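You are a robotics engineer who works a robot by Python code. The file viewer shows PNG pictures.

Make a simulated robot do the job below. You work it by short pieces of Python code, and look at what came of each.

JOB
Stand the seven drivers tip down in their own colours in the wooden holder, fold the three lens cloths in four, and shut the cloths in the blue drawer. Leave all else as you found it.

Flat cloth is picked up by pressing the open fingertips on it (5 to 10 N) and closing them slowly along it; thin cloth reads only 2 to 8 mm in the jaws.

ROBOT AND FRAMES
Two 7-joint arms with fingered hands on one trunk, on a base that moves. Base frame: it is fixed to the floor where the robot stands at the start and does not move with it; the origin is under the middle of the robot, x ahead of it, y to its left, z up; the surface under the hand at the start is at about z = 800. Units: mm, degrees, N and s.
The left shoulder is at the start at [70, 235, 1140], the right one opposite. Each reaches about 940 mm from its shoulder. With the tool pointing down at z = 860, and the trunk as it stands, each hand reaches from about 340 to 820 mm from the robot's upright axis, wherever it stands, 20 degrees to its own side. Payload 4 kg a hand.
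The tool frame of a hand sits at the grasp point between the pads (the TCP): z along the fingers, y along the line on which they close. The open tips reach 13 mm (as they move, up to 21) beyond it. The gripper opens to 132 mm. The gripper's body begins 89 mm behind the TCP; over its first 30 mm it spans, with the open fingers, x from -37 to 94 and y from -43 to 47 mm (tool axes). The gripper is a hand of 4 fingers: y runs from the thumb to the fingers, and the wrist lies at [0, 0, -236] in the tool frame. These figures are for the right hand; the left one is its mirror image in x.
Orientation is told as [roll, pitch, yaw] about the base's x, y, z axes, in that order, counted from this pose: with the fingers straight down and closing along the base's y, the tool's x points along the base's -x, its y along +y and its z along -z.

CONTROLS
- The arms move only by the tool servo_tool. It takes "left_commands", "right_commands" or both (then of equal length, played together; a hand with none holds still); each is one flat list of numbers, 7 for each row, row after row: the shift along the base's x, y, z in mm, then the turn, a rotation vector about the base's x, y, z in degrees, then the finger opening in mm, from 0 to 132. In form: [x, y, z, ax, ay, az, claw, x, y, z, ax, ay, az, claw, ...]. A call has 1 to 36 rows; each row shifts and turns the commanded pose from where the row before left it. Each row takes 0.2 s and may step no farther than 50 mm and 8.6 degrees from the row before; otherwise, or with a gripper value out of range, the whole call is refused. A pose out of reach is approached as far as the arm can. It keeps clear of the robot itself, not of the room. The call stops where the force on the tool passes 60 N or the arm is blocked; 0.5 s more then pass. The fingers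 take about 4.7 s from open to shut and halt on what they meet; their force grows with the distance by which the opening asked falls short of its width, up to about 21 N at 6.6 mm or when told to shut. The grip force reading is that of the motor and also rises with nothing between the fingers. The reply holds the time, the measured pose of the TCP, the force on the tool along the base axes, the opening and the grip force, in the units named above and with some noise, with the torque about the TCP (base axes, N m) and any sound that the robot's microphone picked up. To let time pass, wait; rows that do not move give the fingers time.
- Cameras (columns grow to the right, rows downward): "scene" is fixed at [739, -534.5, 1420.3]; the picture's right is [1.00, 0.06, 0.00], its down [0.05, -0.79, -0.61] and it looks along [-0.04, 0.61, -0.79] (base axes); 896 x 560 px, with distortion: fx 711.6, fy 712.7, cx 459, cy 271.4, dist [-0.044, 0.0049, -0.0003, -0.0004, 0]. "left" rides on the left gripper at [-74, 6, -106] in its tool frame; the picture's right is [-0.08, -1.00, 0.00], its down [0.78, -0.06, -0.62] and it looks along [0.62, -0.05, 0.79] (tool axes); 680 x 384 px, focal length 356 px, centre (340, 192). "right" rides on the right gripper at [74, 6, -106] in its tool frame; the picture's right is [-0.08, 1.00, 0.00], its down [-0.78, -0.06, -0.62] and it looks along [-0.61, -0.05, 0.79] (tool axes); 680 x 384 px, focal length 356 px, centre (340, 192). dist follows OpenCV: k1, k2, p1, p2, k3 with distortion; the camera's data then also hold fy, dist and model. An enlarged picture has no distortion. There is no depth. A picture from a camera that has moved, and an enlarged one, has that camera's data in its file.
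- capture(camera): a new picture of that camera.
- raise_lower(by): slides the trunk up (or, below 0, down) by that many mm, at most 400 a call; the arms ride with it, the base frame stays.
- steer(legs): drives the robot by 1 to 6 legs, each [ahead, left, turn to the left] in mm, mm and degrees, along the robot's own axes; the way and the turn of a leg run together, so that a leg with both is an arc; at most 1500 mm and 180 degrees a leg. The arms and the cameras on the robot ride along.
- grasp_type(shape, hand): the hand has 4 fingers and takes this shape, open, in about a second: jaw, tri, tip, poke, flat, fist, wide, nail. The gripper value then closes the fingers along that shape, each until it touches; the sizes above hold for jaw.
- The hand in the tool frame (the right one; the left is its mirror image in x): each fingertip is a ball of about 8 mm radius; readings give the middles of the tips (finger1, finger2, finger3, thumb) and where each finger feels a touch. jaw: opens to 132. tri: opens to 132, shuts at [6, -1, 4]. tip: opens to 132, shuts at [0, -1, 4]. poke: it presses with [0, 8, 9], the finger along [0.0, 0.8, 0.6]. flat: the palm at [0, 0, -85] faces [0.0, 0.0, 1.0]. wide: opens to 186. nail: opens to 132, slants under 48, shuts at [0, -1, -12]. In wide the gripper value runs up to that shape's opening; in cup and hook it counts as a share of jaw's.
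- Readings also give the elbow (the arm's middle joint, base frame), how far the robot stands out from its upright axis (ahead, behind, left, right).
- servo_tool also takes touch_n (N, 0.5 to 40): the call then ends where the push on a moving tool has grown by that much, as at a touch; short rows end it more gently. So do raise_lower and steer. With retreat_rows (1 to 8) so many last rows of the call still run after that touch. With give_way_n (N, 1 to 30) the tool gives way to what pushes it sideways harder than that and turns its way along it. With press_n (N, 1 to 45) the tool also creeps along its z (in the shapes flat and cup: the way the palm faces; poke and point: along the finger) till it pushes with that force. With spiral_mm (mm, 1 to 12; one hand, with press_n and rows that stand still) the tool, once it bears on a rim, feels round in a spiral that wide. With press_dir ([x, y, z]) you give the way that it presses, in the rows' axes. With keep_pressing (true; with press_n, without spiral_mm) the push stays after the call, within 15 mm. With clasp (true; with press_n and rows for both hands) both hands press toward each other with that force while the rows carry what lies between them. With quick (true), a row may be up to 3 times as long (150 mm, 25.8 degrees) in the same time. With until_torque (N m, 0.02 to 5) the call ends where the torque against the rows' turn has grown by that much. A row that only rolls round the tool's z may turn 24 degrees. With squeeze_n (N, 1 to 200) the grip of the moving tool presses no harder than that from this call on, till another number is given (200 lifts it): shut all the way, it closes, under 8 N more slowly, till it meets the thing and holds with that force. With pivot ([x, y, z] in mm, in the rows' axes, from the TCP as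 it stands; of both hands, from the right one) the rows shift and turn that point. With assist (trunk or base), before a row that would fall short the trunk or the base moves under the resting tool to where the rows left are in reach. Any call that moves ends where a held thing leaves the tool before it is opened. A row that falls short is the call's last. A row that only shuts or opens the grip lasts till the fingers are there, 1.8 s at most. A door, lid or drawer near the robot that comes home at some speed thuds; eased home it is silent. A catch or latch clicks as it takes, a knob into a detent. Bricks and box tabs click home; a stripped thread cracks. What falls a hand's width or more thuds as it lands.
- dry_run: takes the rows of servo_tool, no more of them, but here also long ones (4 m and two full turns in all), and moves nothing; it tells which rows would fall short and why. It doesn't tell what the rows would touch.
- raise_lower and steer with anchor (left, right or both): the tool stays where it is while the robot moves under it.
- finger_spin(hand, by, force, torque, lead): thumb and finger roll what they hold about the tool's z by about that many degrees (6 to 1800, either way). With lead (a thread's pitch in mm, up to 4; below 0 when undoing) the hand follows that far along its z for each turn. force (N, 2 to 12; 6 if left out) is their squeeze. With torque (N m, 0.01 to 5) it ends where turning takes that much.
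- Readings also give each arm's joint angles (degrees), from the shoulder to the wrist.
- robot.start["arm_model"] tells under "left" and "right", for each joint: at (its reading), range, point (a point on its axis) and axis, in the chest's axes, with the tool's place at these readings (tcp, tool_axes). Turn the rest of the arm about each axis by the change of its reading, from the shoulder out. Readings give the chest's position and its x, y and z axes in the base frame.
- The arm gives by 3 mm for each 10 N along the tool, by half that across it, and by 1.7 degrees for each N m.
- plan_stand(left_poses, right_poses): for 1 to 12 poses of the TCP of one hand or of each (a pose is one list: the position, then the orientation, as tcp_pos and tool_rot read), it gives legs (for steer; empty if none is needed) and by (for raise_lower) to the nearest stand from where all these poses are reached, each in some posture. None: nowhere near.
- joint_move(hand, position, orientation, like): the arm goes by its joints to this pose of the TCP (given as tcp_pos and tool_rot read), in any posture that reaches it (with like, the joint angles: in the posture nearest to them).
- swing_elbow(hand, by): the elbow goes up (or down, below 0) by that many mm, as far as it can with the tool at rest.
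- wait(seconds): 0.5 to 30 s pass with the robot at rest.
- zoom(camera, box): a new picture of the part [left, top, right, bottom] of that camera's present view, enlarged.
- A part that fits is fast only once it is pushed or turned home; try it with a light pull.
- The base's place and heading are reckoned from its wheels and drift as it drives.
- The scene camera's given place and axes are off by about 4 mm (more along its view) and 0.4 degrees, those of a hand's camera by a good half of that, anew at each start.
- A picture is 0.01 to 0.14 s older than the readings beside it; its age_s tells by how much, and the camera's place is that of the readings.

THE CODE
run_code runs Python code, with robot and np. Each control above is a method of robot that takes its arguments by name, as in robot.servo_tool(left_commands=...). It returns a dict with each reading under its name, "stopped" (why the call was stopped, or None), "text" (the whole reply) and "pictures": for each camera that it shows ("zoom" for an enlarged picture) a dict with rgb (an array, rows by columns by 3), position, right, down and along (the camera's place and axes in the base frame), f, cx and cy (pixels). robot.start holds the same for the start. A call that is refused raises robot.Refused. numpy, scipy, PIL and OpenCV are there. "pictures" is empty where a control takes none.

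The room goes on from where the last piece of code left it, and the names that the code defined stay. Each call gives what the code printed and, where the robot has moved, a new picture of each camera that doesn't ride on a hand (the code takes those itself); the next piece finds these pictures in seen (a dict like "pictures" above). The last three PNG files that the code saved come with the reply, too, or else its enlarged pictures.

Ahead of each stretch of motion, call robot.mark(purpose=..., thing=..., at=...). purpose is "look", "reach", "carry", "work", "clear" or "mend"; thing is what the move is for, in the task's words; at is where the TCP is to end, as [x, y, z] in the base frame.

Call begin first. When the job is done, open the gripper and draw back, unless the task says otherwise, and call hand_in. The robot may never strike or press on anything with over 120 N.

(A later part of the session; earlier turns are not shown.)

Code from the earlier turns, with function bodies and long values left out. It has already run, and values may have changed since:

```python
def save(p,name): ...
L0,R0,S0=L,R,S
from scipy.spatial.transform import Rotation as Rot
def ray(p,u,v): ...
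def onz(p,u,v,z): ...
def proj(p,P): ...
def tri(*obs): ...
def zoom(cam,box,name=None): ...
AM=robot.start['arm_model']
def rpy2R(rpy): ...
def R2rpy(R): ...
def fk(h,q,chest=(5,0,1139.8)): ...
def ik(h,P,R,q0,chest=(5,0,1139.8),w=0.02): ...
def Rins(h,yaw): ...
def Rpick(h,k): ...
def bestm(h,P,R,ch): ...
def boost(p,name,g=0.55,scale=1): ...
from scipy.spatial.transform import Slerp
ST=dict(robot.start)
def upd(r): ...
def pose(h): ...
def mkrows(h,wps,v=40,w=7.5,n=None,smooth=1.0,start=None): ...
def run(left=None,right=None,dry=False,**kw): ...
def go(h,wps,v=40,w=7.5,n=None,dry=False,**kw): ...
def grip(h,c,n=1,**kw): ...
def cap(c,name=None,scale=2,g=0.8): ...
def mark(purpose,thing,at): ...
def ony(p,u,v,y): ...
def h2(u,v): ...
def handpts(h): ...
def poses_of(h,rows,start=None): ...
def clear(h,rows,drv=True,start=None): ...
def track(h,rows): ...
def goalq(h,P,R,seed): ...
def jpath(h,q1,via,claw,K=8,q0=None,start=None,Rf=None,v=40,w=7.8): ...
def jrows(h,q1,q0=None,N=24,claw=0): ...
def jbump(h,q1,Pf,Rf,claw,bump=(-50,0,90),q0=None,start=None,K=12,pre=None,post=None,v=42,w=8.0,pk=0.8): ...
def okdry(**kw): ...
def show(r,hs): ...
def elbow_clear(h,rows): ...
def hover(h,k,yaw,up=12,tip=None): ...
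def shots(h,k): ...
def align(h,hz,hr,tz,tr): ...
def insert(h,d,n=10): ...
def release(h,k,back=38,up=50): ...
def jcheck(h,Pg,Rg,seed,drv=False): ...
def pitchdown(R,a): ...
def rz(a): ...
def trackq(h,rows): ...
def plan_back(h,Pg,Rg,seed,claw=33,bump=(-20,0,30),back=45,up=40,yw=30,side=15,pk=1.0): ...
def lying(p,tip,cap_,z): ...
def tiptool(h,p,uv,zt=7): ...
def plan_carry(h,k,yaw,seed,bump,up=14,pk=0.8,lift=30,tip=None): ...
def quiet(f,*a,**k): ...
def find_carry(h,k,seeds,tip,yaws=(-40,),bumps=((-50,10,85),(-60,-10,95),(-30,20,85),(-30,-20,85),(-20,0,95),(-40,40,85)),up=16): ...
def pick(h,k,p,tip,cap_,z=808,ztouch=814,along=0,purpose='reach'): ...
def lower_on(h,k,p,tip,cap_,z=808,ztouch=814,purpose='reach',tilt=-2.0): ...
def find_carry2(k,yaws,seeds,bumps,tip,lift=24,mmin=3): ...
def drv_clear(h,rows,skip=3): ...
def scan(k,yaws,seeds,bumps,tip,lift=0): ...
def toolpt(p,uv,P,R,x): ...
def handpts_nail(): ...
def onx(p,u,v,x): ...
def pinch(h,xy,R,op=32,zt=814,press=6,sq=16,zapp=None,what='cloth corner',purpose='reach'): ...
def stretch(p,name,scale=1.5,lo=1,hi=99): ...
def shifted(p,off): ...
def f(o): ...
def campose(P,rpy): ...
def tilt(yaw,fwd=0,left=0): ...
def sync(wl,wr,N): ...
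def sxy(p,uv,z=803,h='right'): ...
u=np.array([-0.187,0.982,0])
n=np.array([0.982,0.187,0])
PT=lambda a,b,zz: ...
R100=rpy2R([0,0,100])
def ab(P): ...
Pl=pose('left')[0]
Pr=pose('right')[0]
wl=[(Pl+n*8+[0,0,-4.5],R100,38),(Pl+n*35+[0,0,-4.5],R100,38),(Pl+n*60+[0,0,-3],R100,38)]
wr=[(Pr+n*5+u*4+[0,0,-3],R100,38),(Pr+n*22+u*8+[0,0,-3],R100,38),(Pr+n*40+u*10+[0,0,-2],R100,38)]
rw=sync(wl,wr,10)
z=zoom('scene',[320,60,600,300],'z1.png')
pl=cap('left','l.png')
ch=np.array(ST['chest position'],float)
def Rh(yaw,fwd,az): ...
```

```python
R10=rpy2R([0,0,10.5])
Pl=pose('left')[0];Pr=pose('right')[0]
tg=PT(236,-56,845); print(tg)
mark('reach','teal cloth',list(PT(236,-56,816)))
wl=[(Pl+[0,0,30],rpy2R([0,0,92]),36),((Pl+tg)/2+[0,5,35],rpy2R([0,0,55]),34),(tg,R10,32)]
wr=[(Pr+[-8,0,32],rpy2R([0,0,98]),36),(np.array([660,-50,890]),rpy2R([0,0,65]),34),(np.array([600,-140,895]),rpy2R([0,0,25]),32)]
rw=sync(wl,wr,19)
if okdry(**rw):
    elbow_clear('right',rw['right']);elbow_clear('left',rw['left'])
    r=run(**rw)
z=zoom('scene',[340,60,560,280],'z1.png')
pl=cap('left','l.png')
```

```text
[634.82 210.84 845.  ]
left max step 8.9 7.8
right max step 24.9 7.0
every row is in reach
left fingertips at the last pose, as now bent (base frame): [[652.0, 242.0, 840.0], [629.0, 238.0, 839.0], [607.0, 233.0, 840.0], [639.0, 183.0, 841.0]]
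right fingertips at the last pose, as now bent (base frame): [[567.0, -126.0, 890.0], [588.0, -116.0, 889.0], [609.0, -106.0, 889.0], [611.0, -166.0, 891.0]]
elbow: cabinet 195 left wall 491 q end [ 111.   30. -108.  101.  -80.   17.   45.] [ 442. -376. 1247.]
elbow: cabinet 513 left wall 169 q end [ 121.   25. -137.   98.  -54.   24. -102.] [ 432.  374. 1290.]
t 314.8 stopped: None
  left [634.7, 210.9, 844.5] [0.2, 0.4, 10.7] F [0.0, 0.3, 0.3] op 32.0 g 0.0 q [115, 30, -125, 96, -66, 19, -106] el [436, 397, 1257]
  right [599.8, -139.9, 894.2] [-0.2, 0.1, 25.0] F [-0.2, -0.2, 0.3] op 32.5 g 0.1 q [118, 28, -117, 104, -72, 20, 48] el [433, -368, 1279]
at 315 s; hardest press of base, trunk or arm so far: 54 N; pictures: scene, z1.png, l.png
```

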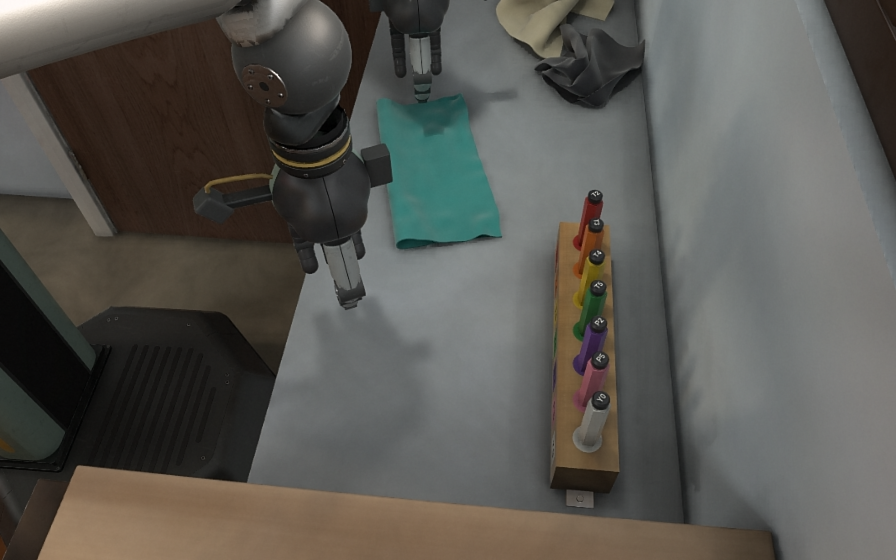

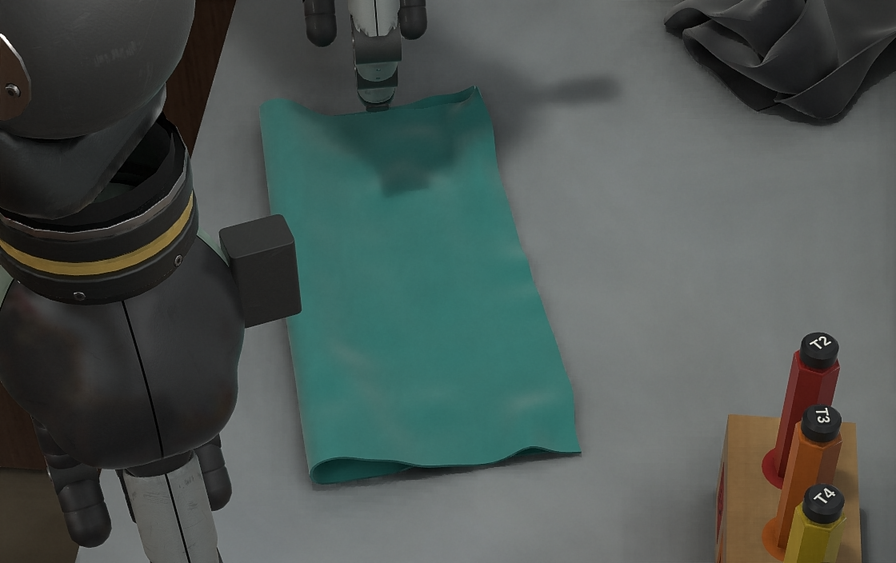

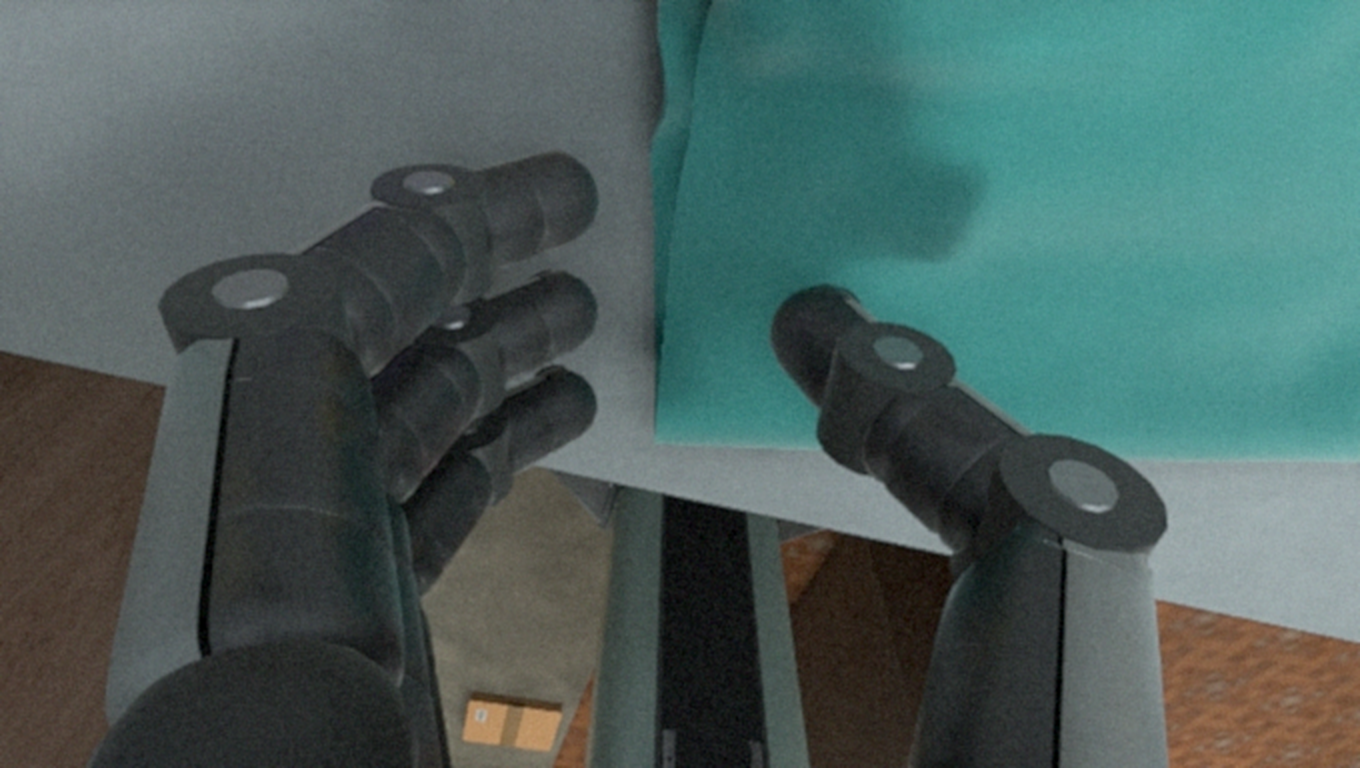

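```python
eb=ab(onz(pl,*h2(655,200),802)); et=ab(onz(pl,*h2(678,200),804)); print(eb,et,ab(onz(pl,*h2(657,441),808)))
for uv,zz in (((310,470),808),((581,453),803),((440,472),802),((262,106),808),((475,87),805)): print(ab(sxy(z,uv,zz,'left')))
def pinch2(h,P,R,op=32,press=6,sq=16,shift=1.0,zt=815):
    "press, thumb stays, fingers close toward it"
    r=go(h,[([P[0],P[1],zt+7],R,op)],v=20)
    if r['stopped']: return r
    ty=-R[:,1].copy(); ty[2]=0; ty/=np.linalg.norm(ty)
    cs=list(np.arange(op-4,0,-4))+[0]; st=(op/2-2)*shift/len(cs)
    rows=[[0,0,0,0,0,0,op]]*3+[list(ty*st)+[0,0,0,c] for c in cs]+[[0,0,0,0,0,0,0]]
    r=run(**{h:rows},press_n=press,squeeze_n=sq); print(r[h+'_fingertips']); return r
r=pinch2('left',PT(eb[0]-13,-58,0),R10)
z=zoom('scene',[360,70,500,200],'z1.png')
pl=cap('left','l.png')
```

```text
[243.1 -47.4] [238.1 -46.1] [ 238.8 -113.9]
[  -2.7 -109.1]
[-3.7 11.4]
[ -5.9 -52.1]
[ 248.  -116.4]
[253.3  -3.6]
t 315.7 stopped: None
  left [633.2, 203.9, 822.5] [-0.3, -0.3, 10.1] F [-0.2, 0.1, 0.1] op 32.0 g 0.1 q [112, 30, -125, 97, -64, 16, -105] el [441, 396, 1244]
t 318.6 stopped: None
  left [635.5, 190.7, 812.3] [-0.1, -0.2, 10.3] F [-0.4, 0.8, 6.0] op 6.5 g 15.2 q [111, 28, -125, 96, -64, 15, -104] el [449, 384, 1237]
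   ['left_touch: [-, [3.2, 10.7, 14.0], -, -]']
[[-23.3, 6.2, 2.6], [-0.2, 12.3, 5.4], [23.1, 4.5, 3.0], [-0.3, -5.5, -0.6]]
at 319 s; hardest press of base, trunk or arm so far: 54 N; pictures: scene, z1.png, l.png
```

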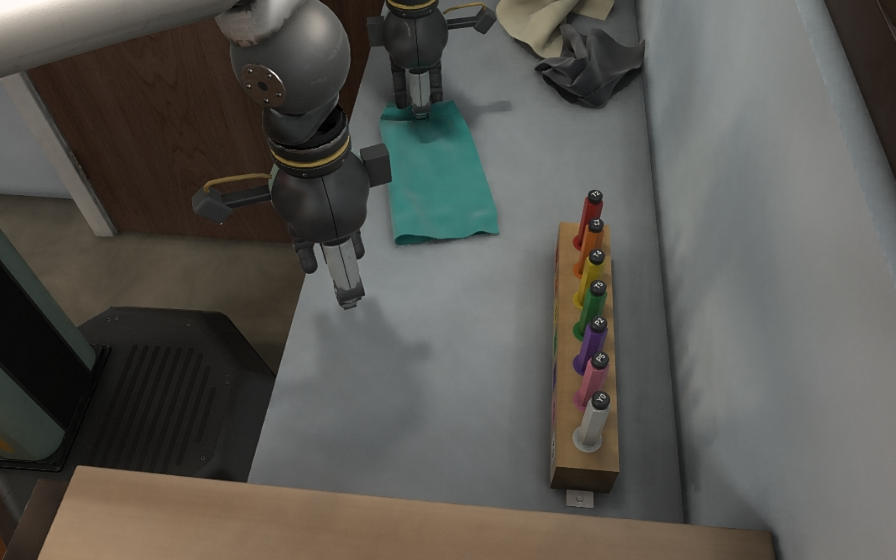

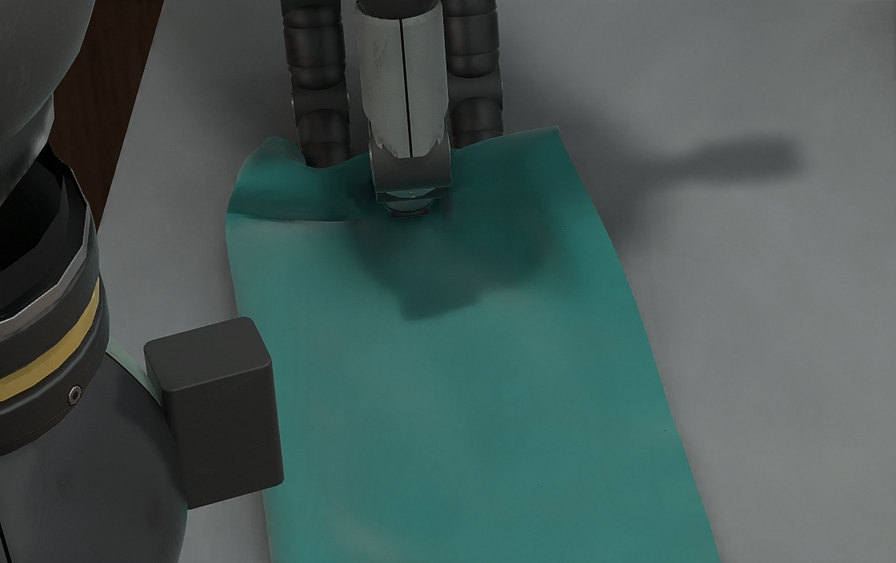

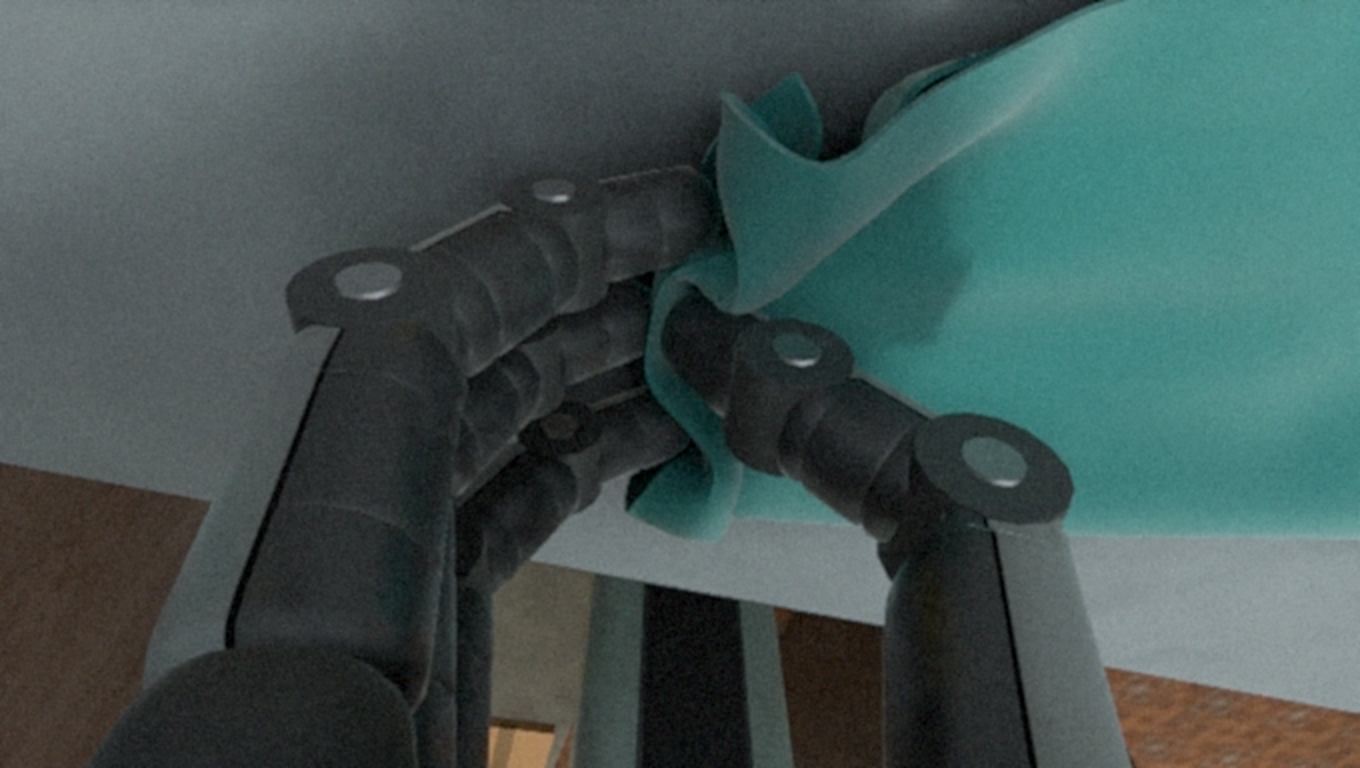

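```python
mark('work','teal cloth',list(PT(55,-56,824)))
rows=mkrows('left',[(PT(212,-58,840),R10,0),(PT(190,-58,872),R10,0),(PT(150,-57,893),R10,0)],v=16)
if okdry(left=rows): r=run(left=rows)
z=zoom('scene',[340,60,560,280],'z1.png')
pl=cap('left','l.png')
```

```text
every row is in reach
left fingertips at the last pose, as now bent (base frame): [[672.0, 135.0, 888.0], [648.0, 139.0, 885.0], [627.0, 126.0, 888.0], [651.0, 122.0, 890.0]]
t 322.0 stopped: None
  left [649.7, 126.8, 890.2] [0.0, -0.2, 10.3] F [0.1, 0.6, 0.4] op 2.1 g 16.2 q [116, 20, -119, 90, -70, 24, -101] el [454, 335, 1275]
at 322 s; hardest press of base, trunk or arm so far: 54 N; pictures: scene, z1.png, l.png
```

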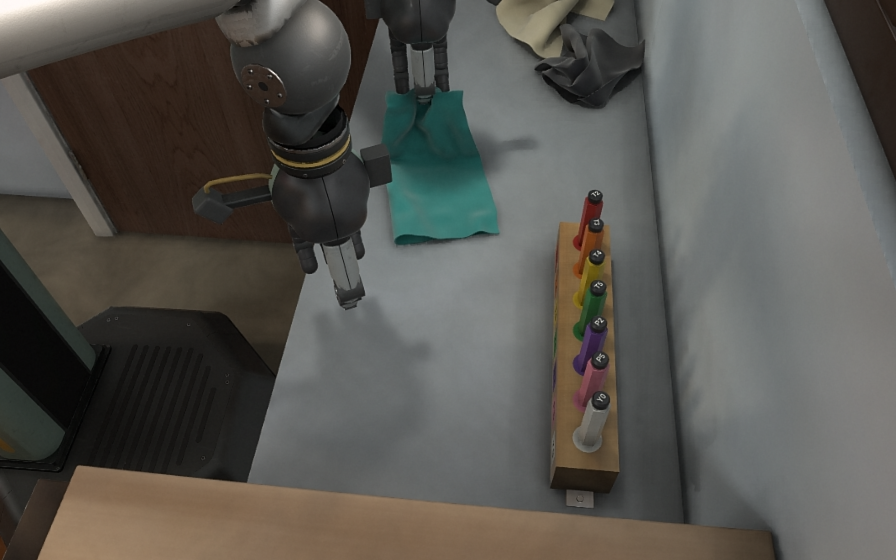

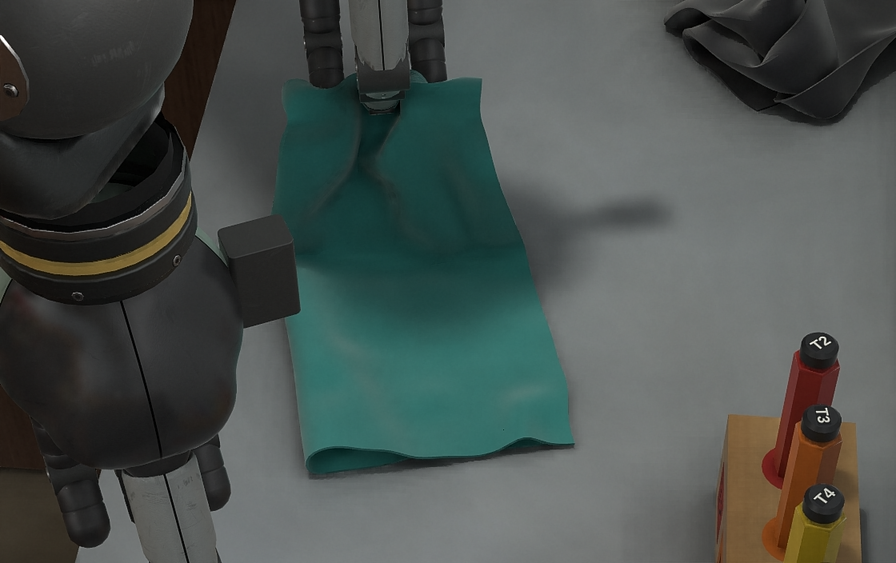

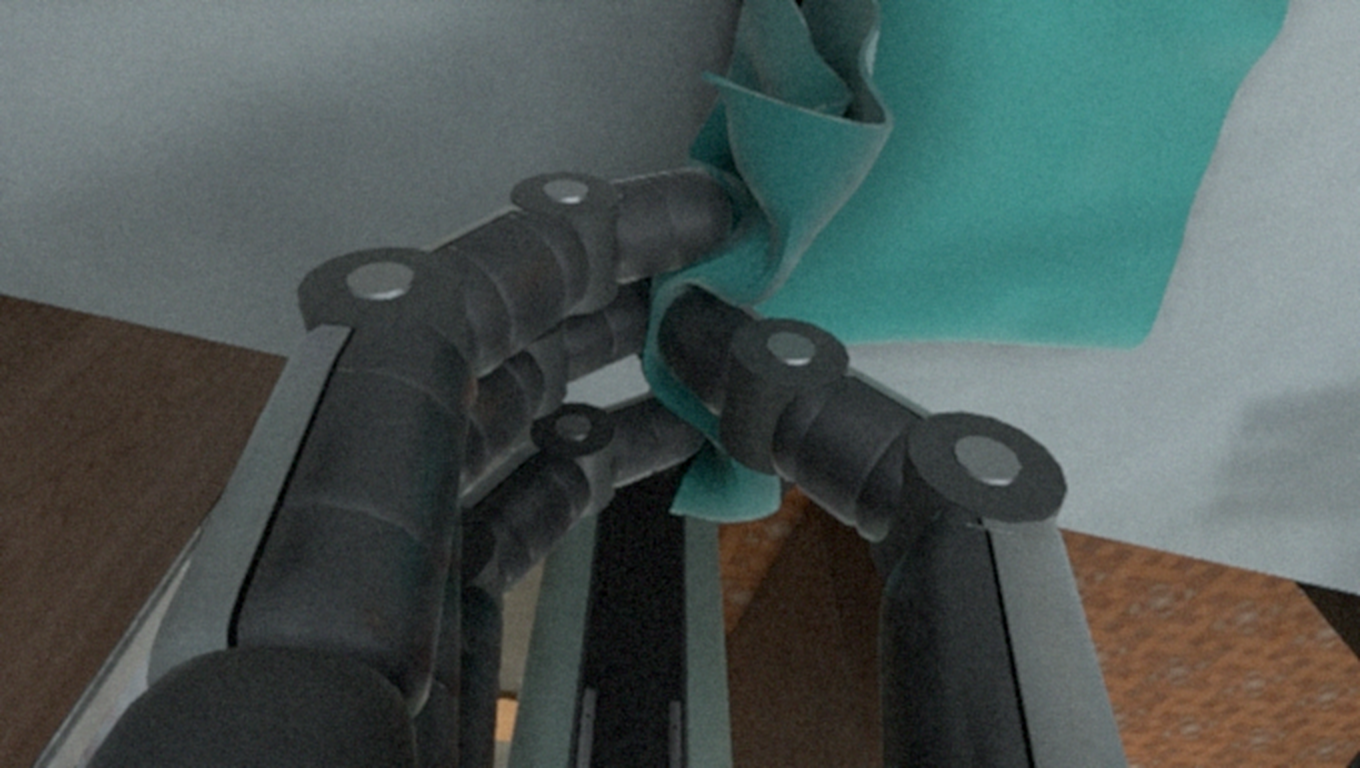

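```python
for uv,zz in (((308,462),808),((574,444),803),((440,463),802)): print(ab(sxy(z,uv,zz,'left')))
rows=mkrows('left',[(PT(122,-56,884),R10,0),(PT(90,-55,855),R10,0),(PT(62,-54,828),R10,0)],v=16)
if okdry(left=rows): r=run(left=rows)
z=zoom('scene',[360,100,540,280],'z1.png')
pl=cap('left','l.png'); pr=cap('right','r.png')
```

```text
[   2.  -109.7]
[2.  9.2]
[ -0.8 -51.6]
every row is in reach
left fingertips at the last pose, as now bent (base frame): [[692.0, 46.0, 826.0], [667.0, 53.0, 822.0], [647.0, 37.0, 826.0], [671.0, 36.0, 827.0]]
t 324.3 stopped: None
  left [669.9, 39.8, 827.7] [0.1, 0.2, 10.7] F [0.1, 0.3, 0.3] op 1.8 g 16.2 q [107, 5, -120, 75, -67, 23, -99] el [482, 248, 1228]
at 324 s; hardest press of base, trunk or arm so far: 54 N; pictures: scene, z1.png, l.png, r.png
```

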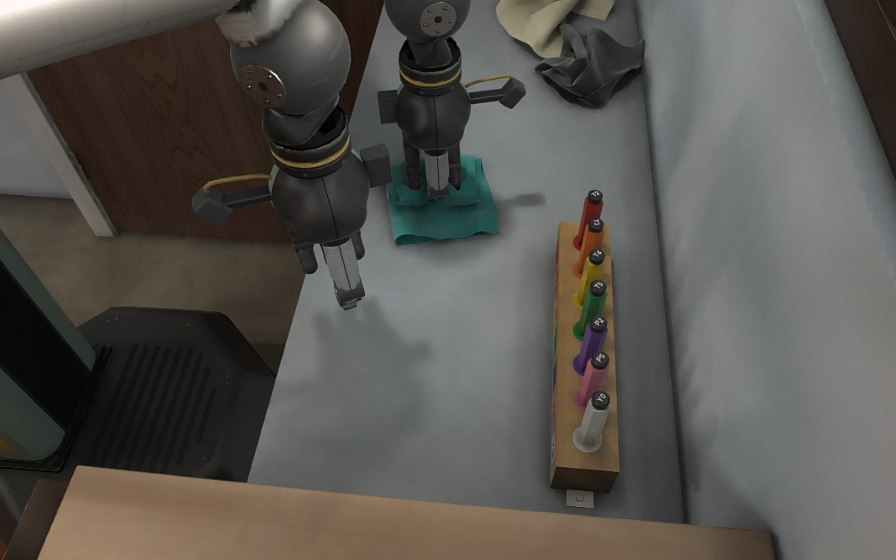

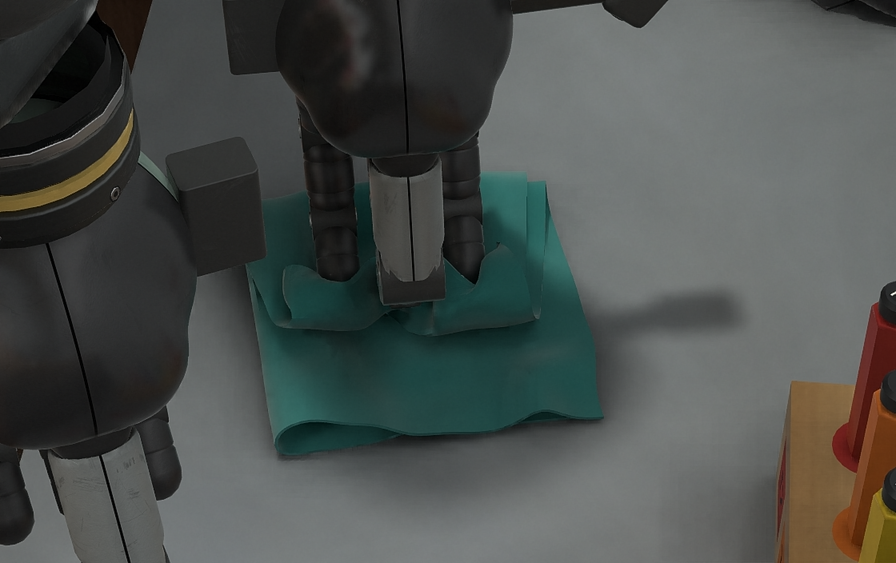

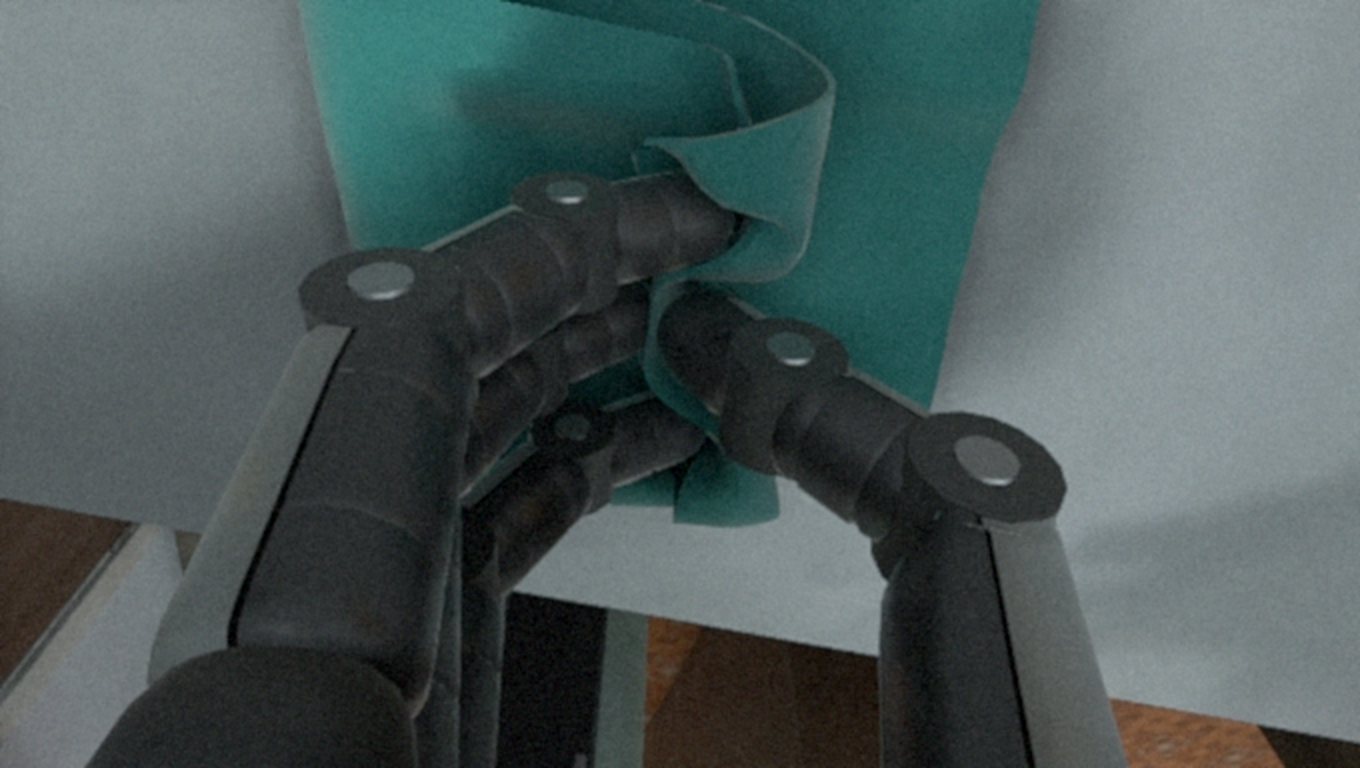

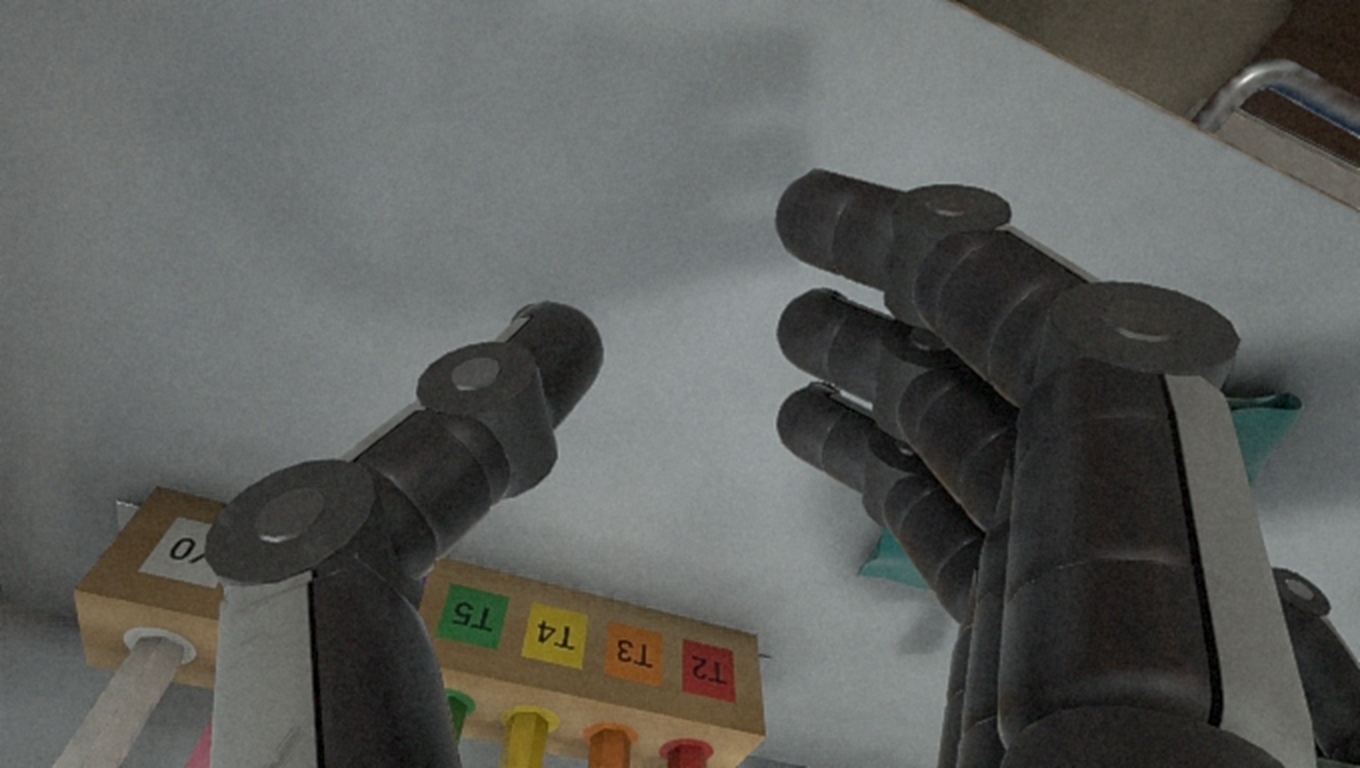

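```python
for uv,zz in (((300,0),811),((348,248),811),((1035,0),803),((935,400),803),((835,90),815)): print(ab(onz(pl,*h2(*uv),zz)))
for uv,zz in (((527,173),814),((270,199),818),((603,417),803),((277,445),808)): print(ab(sxy(z,uv,zz,'left')))
```

```text
[124.5  -4.7]
[126.2 -47.1]
[8.6 2.7]
[ -0.2 -81.4]
[ 40.9 -10.5]
[121.7  -2.1]
[ 115.4 -103.6]
[2.  9.4]
[  -0.7 -109.8]
at 324 s; hardest press of base, trunk or arm so far: 54 N; pictures: none, as the robot has not moved
```

```python
rows=[list(-u*5+[0,0,-1.5])+[0,0,0,0]]*2+[list(-u*3.5)+[0,0,0,c] for c in (8,16,24,32,38)]+[[0,0,0,0,0,0,38]]
r=run(left=rows)
z=zoom('scene',[360,100,540,280],'z1.png')
pl=cap('left','l.png')
```

```text
t 326.4 stopped: None
  left [675.2, 13.2, 824.6] [0.1, 0.2, 10.7] F [0.0, 0.3, 0.2] op 36.1 g 0.1 q [106, 1, -120, 70, -67, 25, -99] el [483, 220, 1221]
at 326 s; hardest press of base, trunk or arm so far: 54 N; pictures: scene, z1.png, l.png
```

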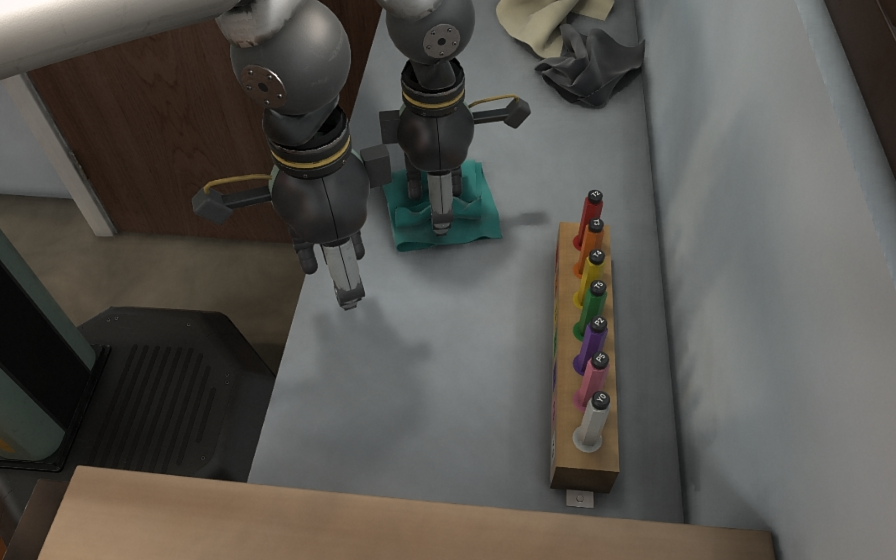

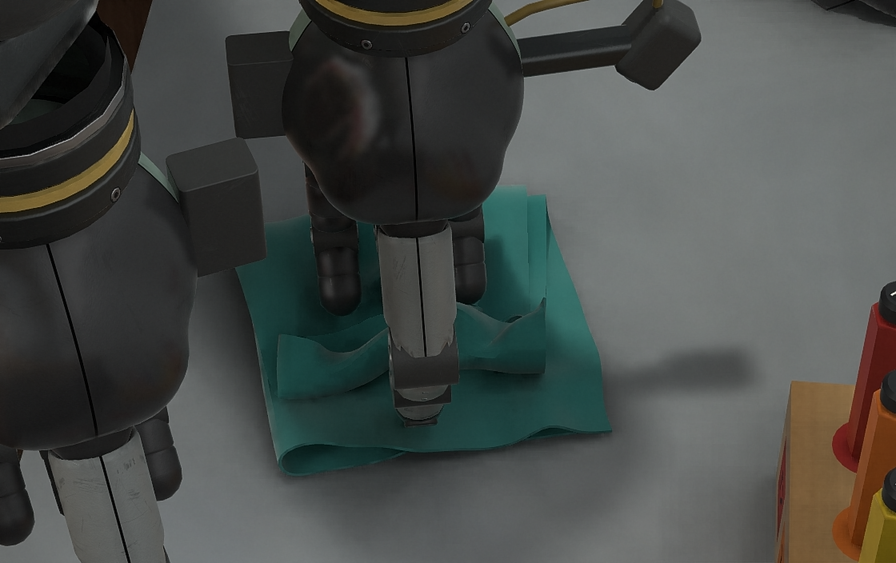

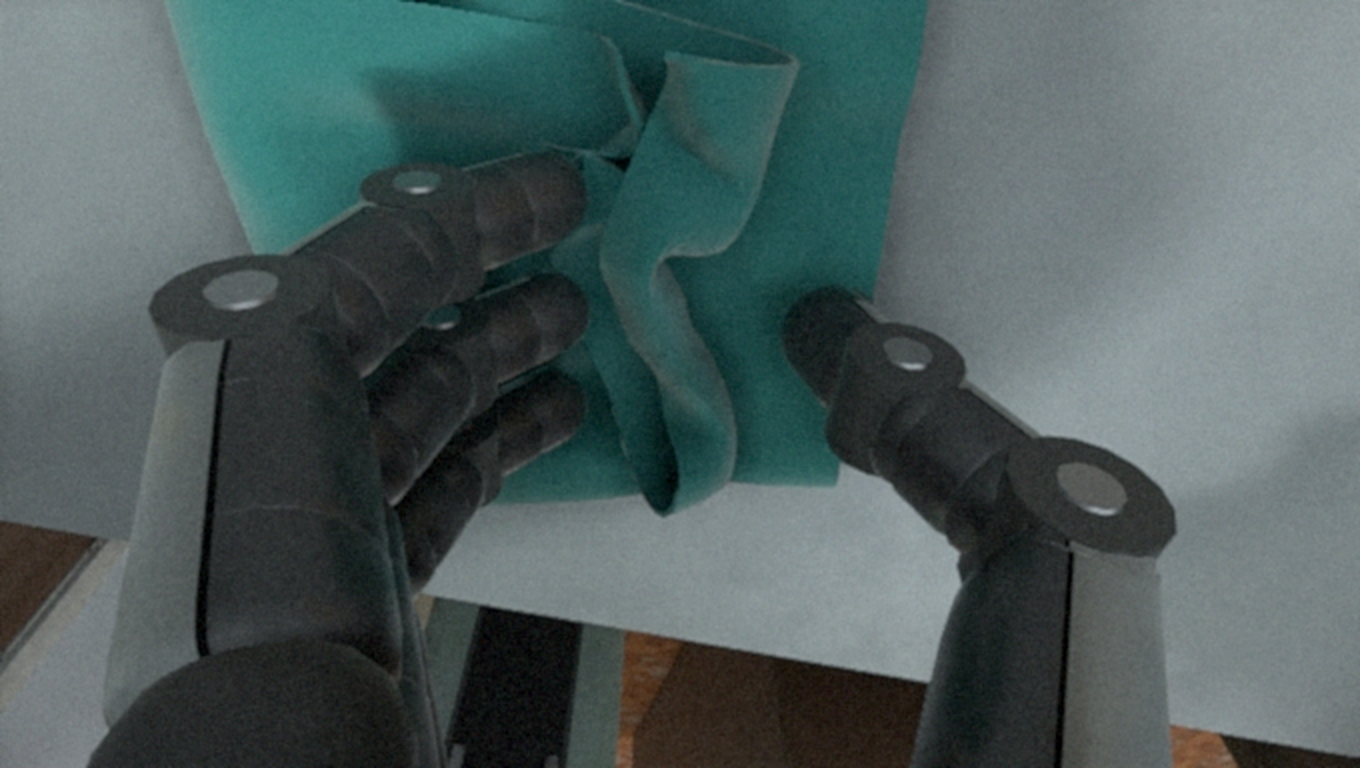

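```python
Pl=pose('left')[0]
mark('work','teal cloth',list(Pl-u*55))
rows=mkrows('left',[(Pl-u*4+[0,0,-3.5],R10,38),(Pl-u*55+[0,0,-3.5],R10,38)],v=9)
r=run(left=rows)
z=zoom('scene',[360,120,540,300],'z1.png')
pl=cap('left','l.png')
```

```text
t 328.6 stopped: None
  left [686.1, -40.7, 821.7] [0.2, 0.2, 10.7] F [0.0, 0.3, 0.3] op 37.4 g 0.1 q [104, -10, -122, 56, -68, 30, -101] el [476, 157, 1206]
at 329 s; hardest press of base, trunk or arm so far: 54 N; pictures: scene, z1.png, l.png
```

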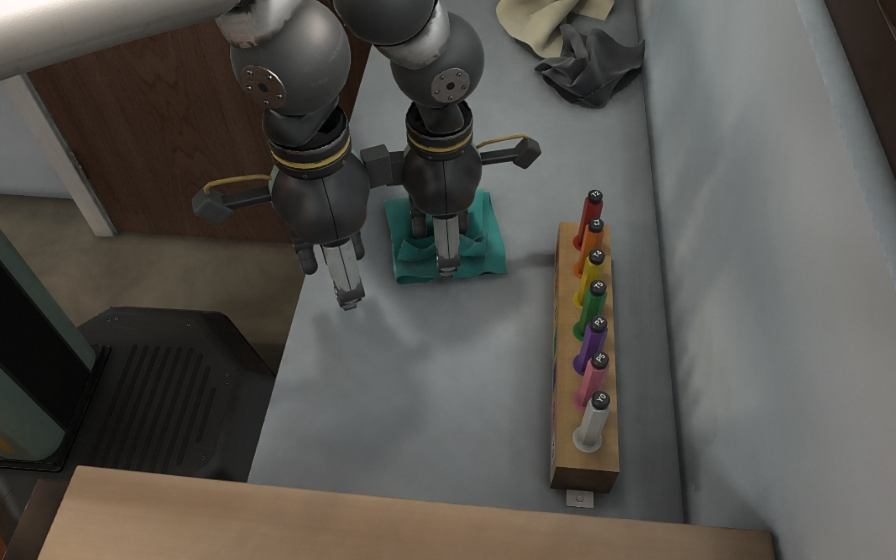

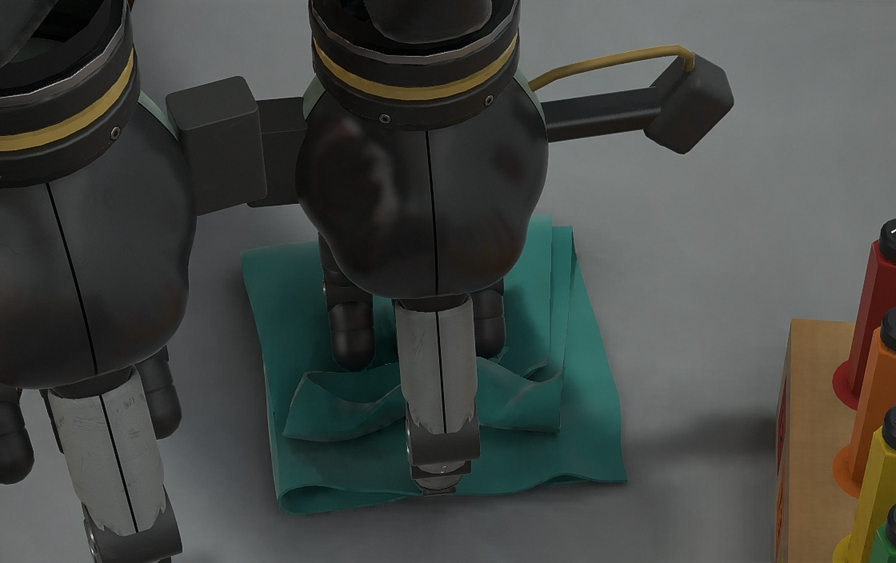

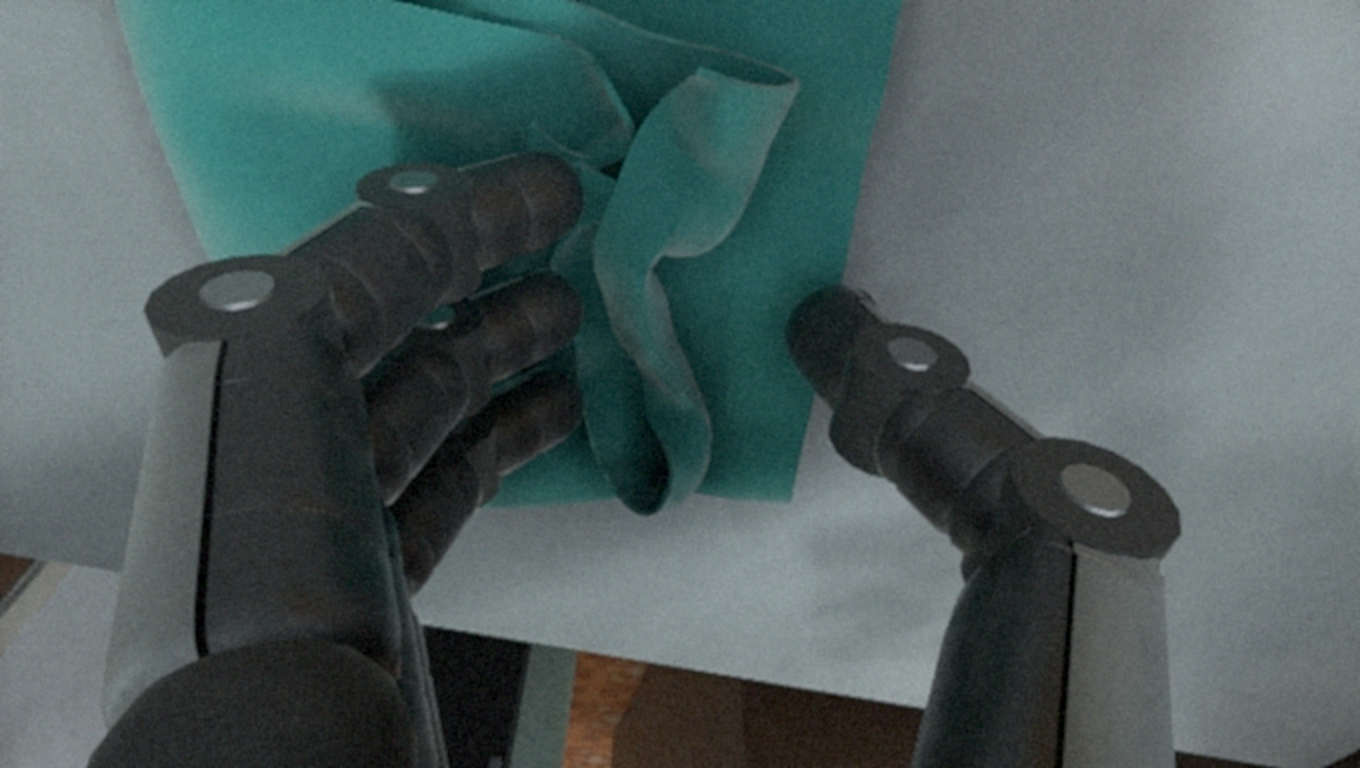

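```python
zz=zoom('left',[230,20,450,270]); boost(zz,'z2.png',0.65,2)
zs=zoom('scene',[385,215,505,290]); boost(zs,'z3.png',0.65,1.5)
pr=cap('right','r.png')
```

```text
at 329 s; hardest press of base, trunk or arm so far: 54 N; pictures: z2.png, z3.png, r.png
```

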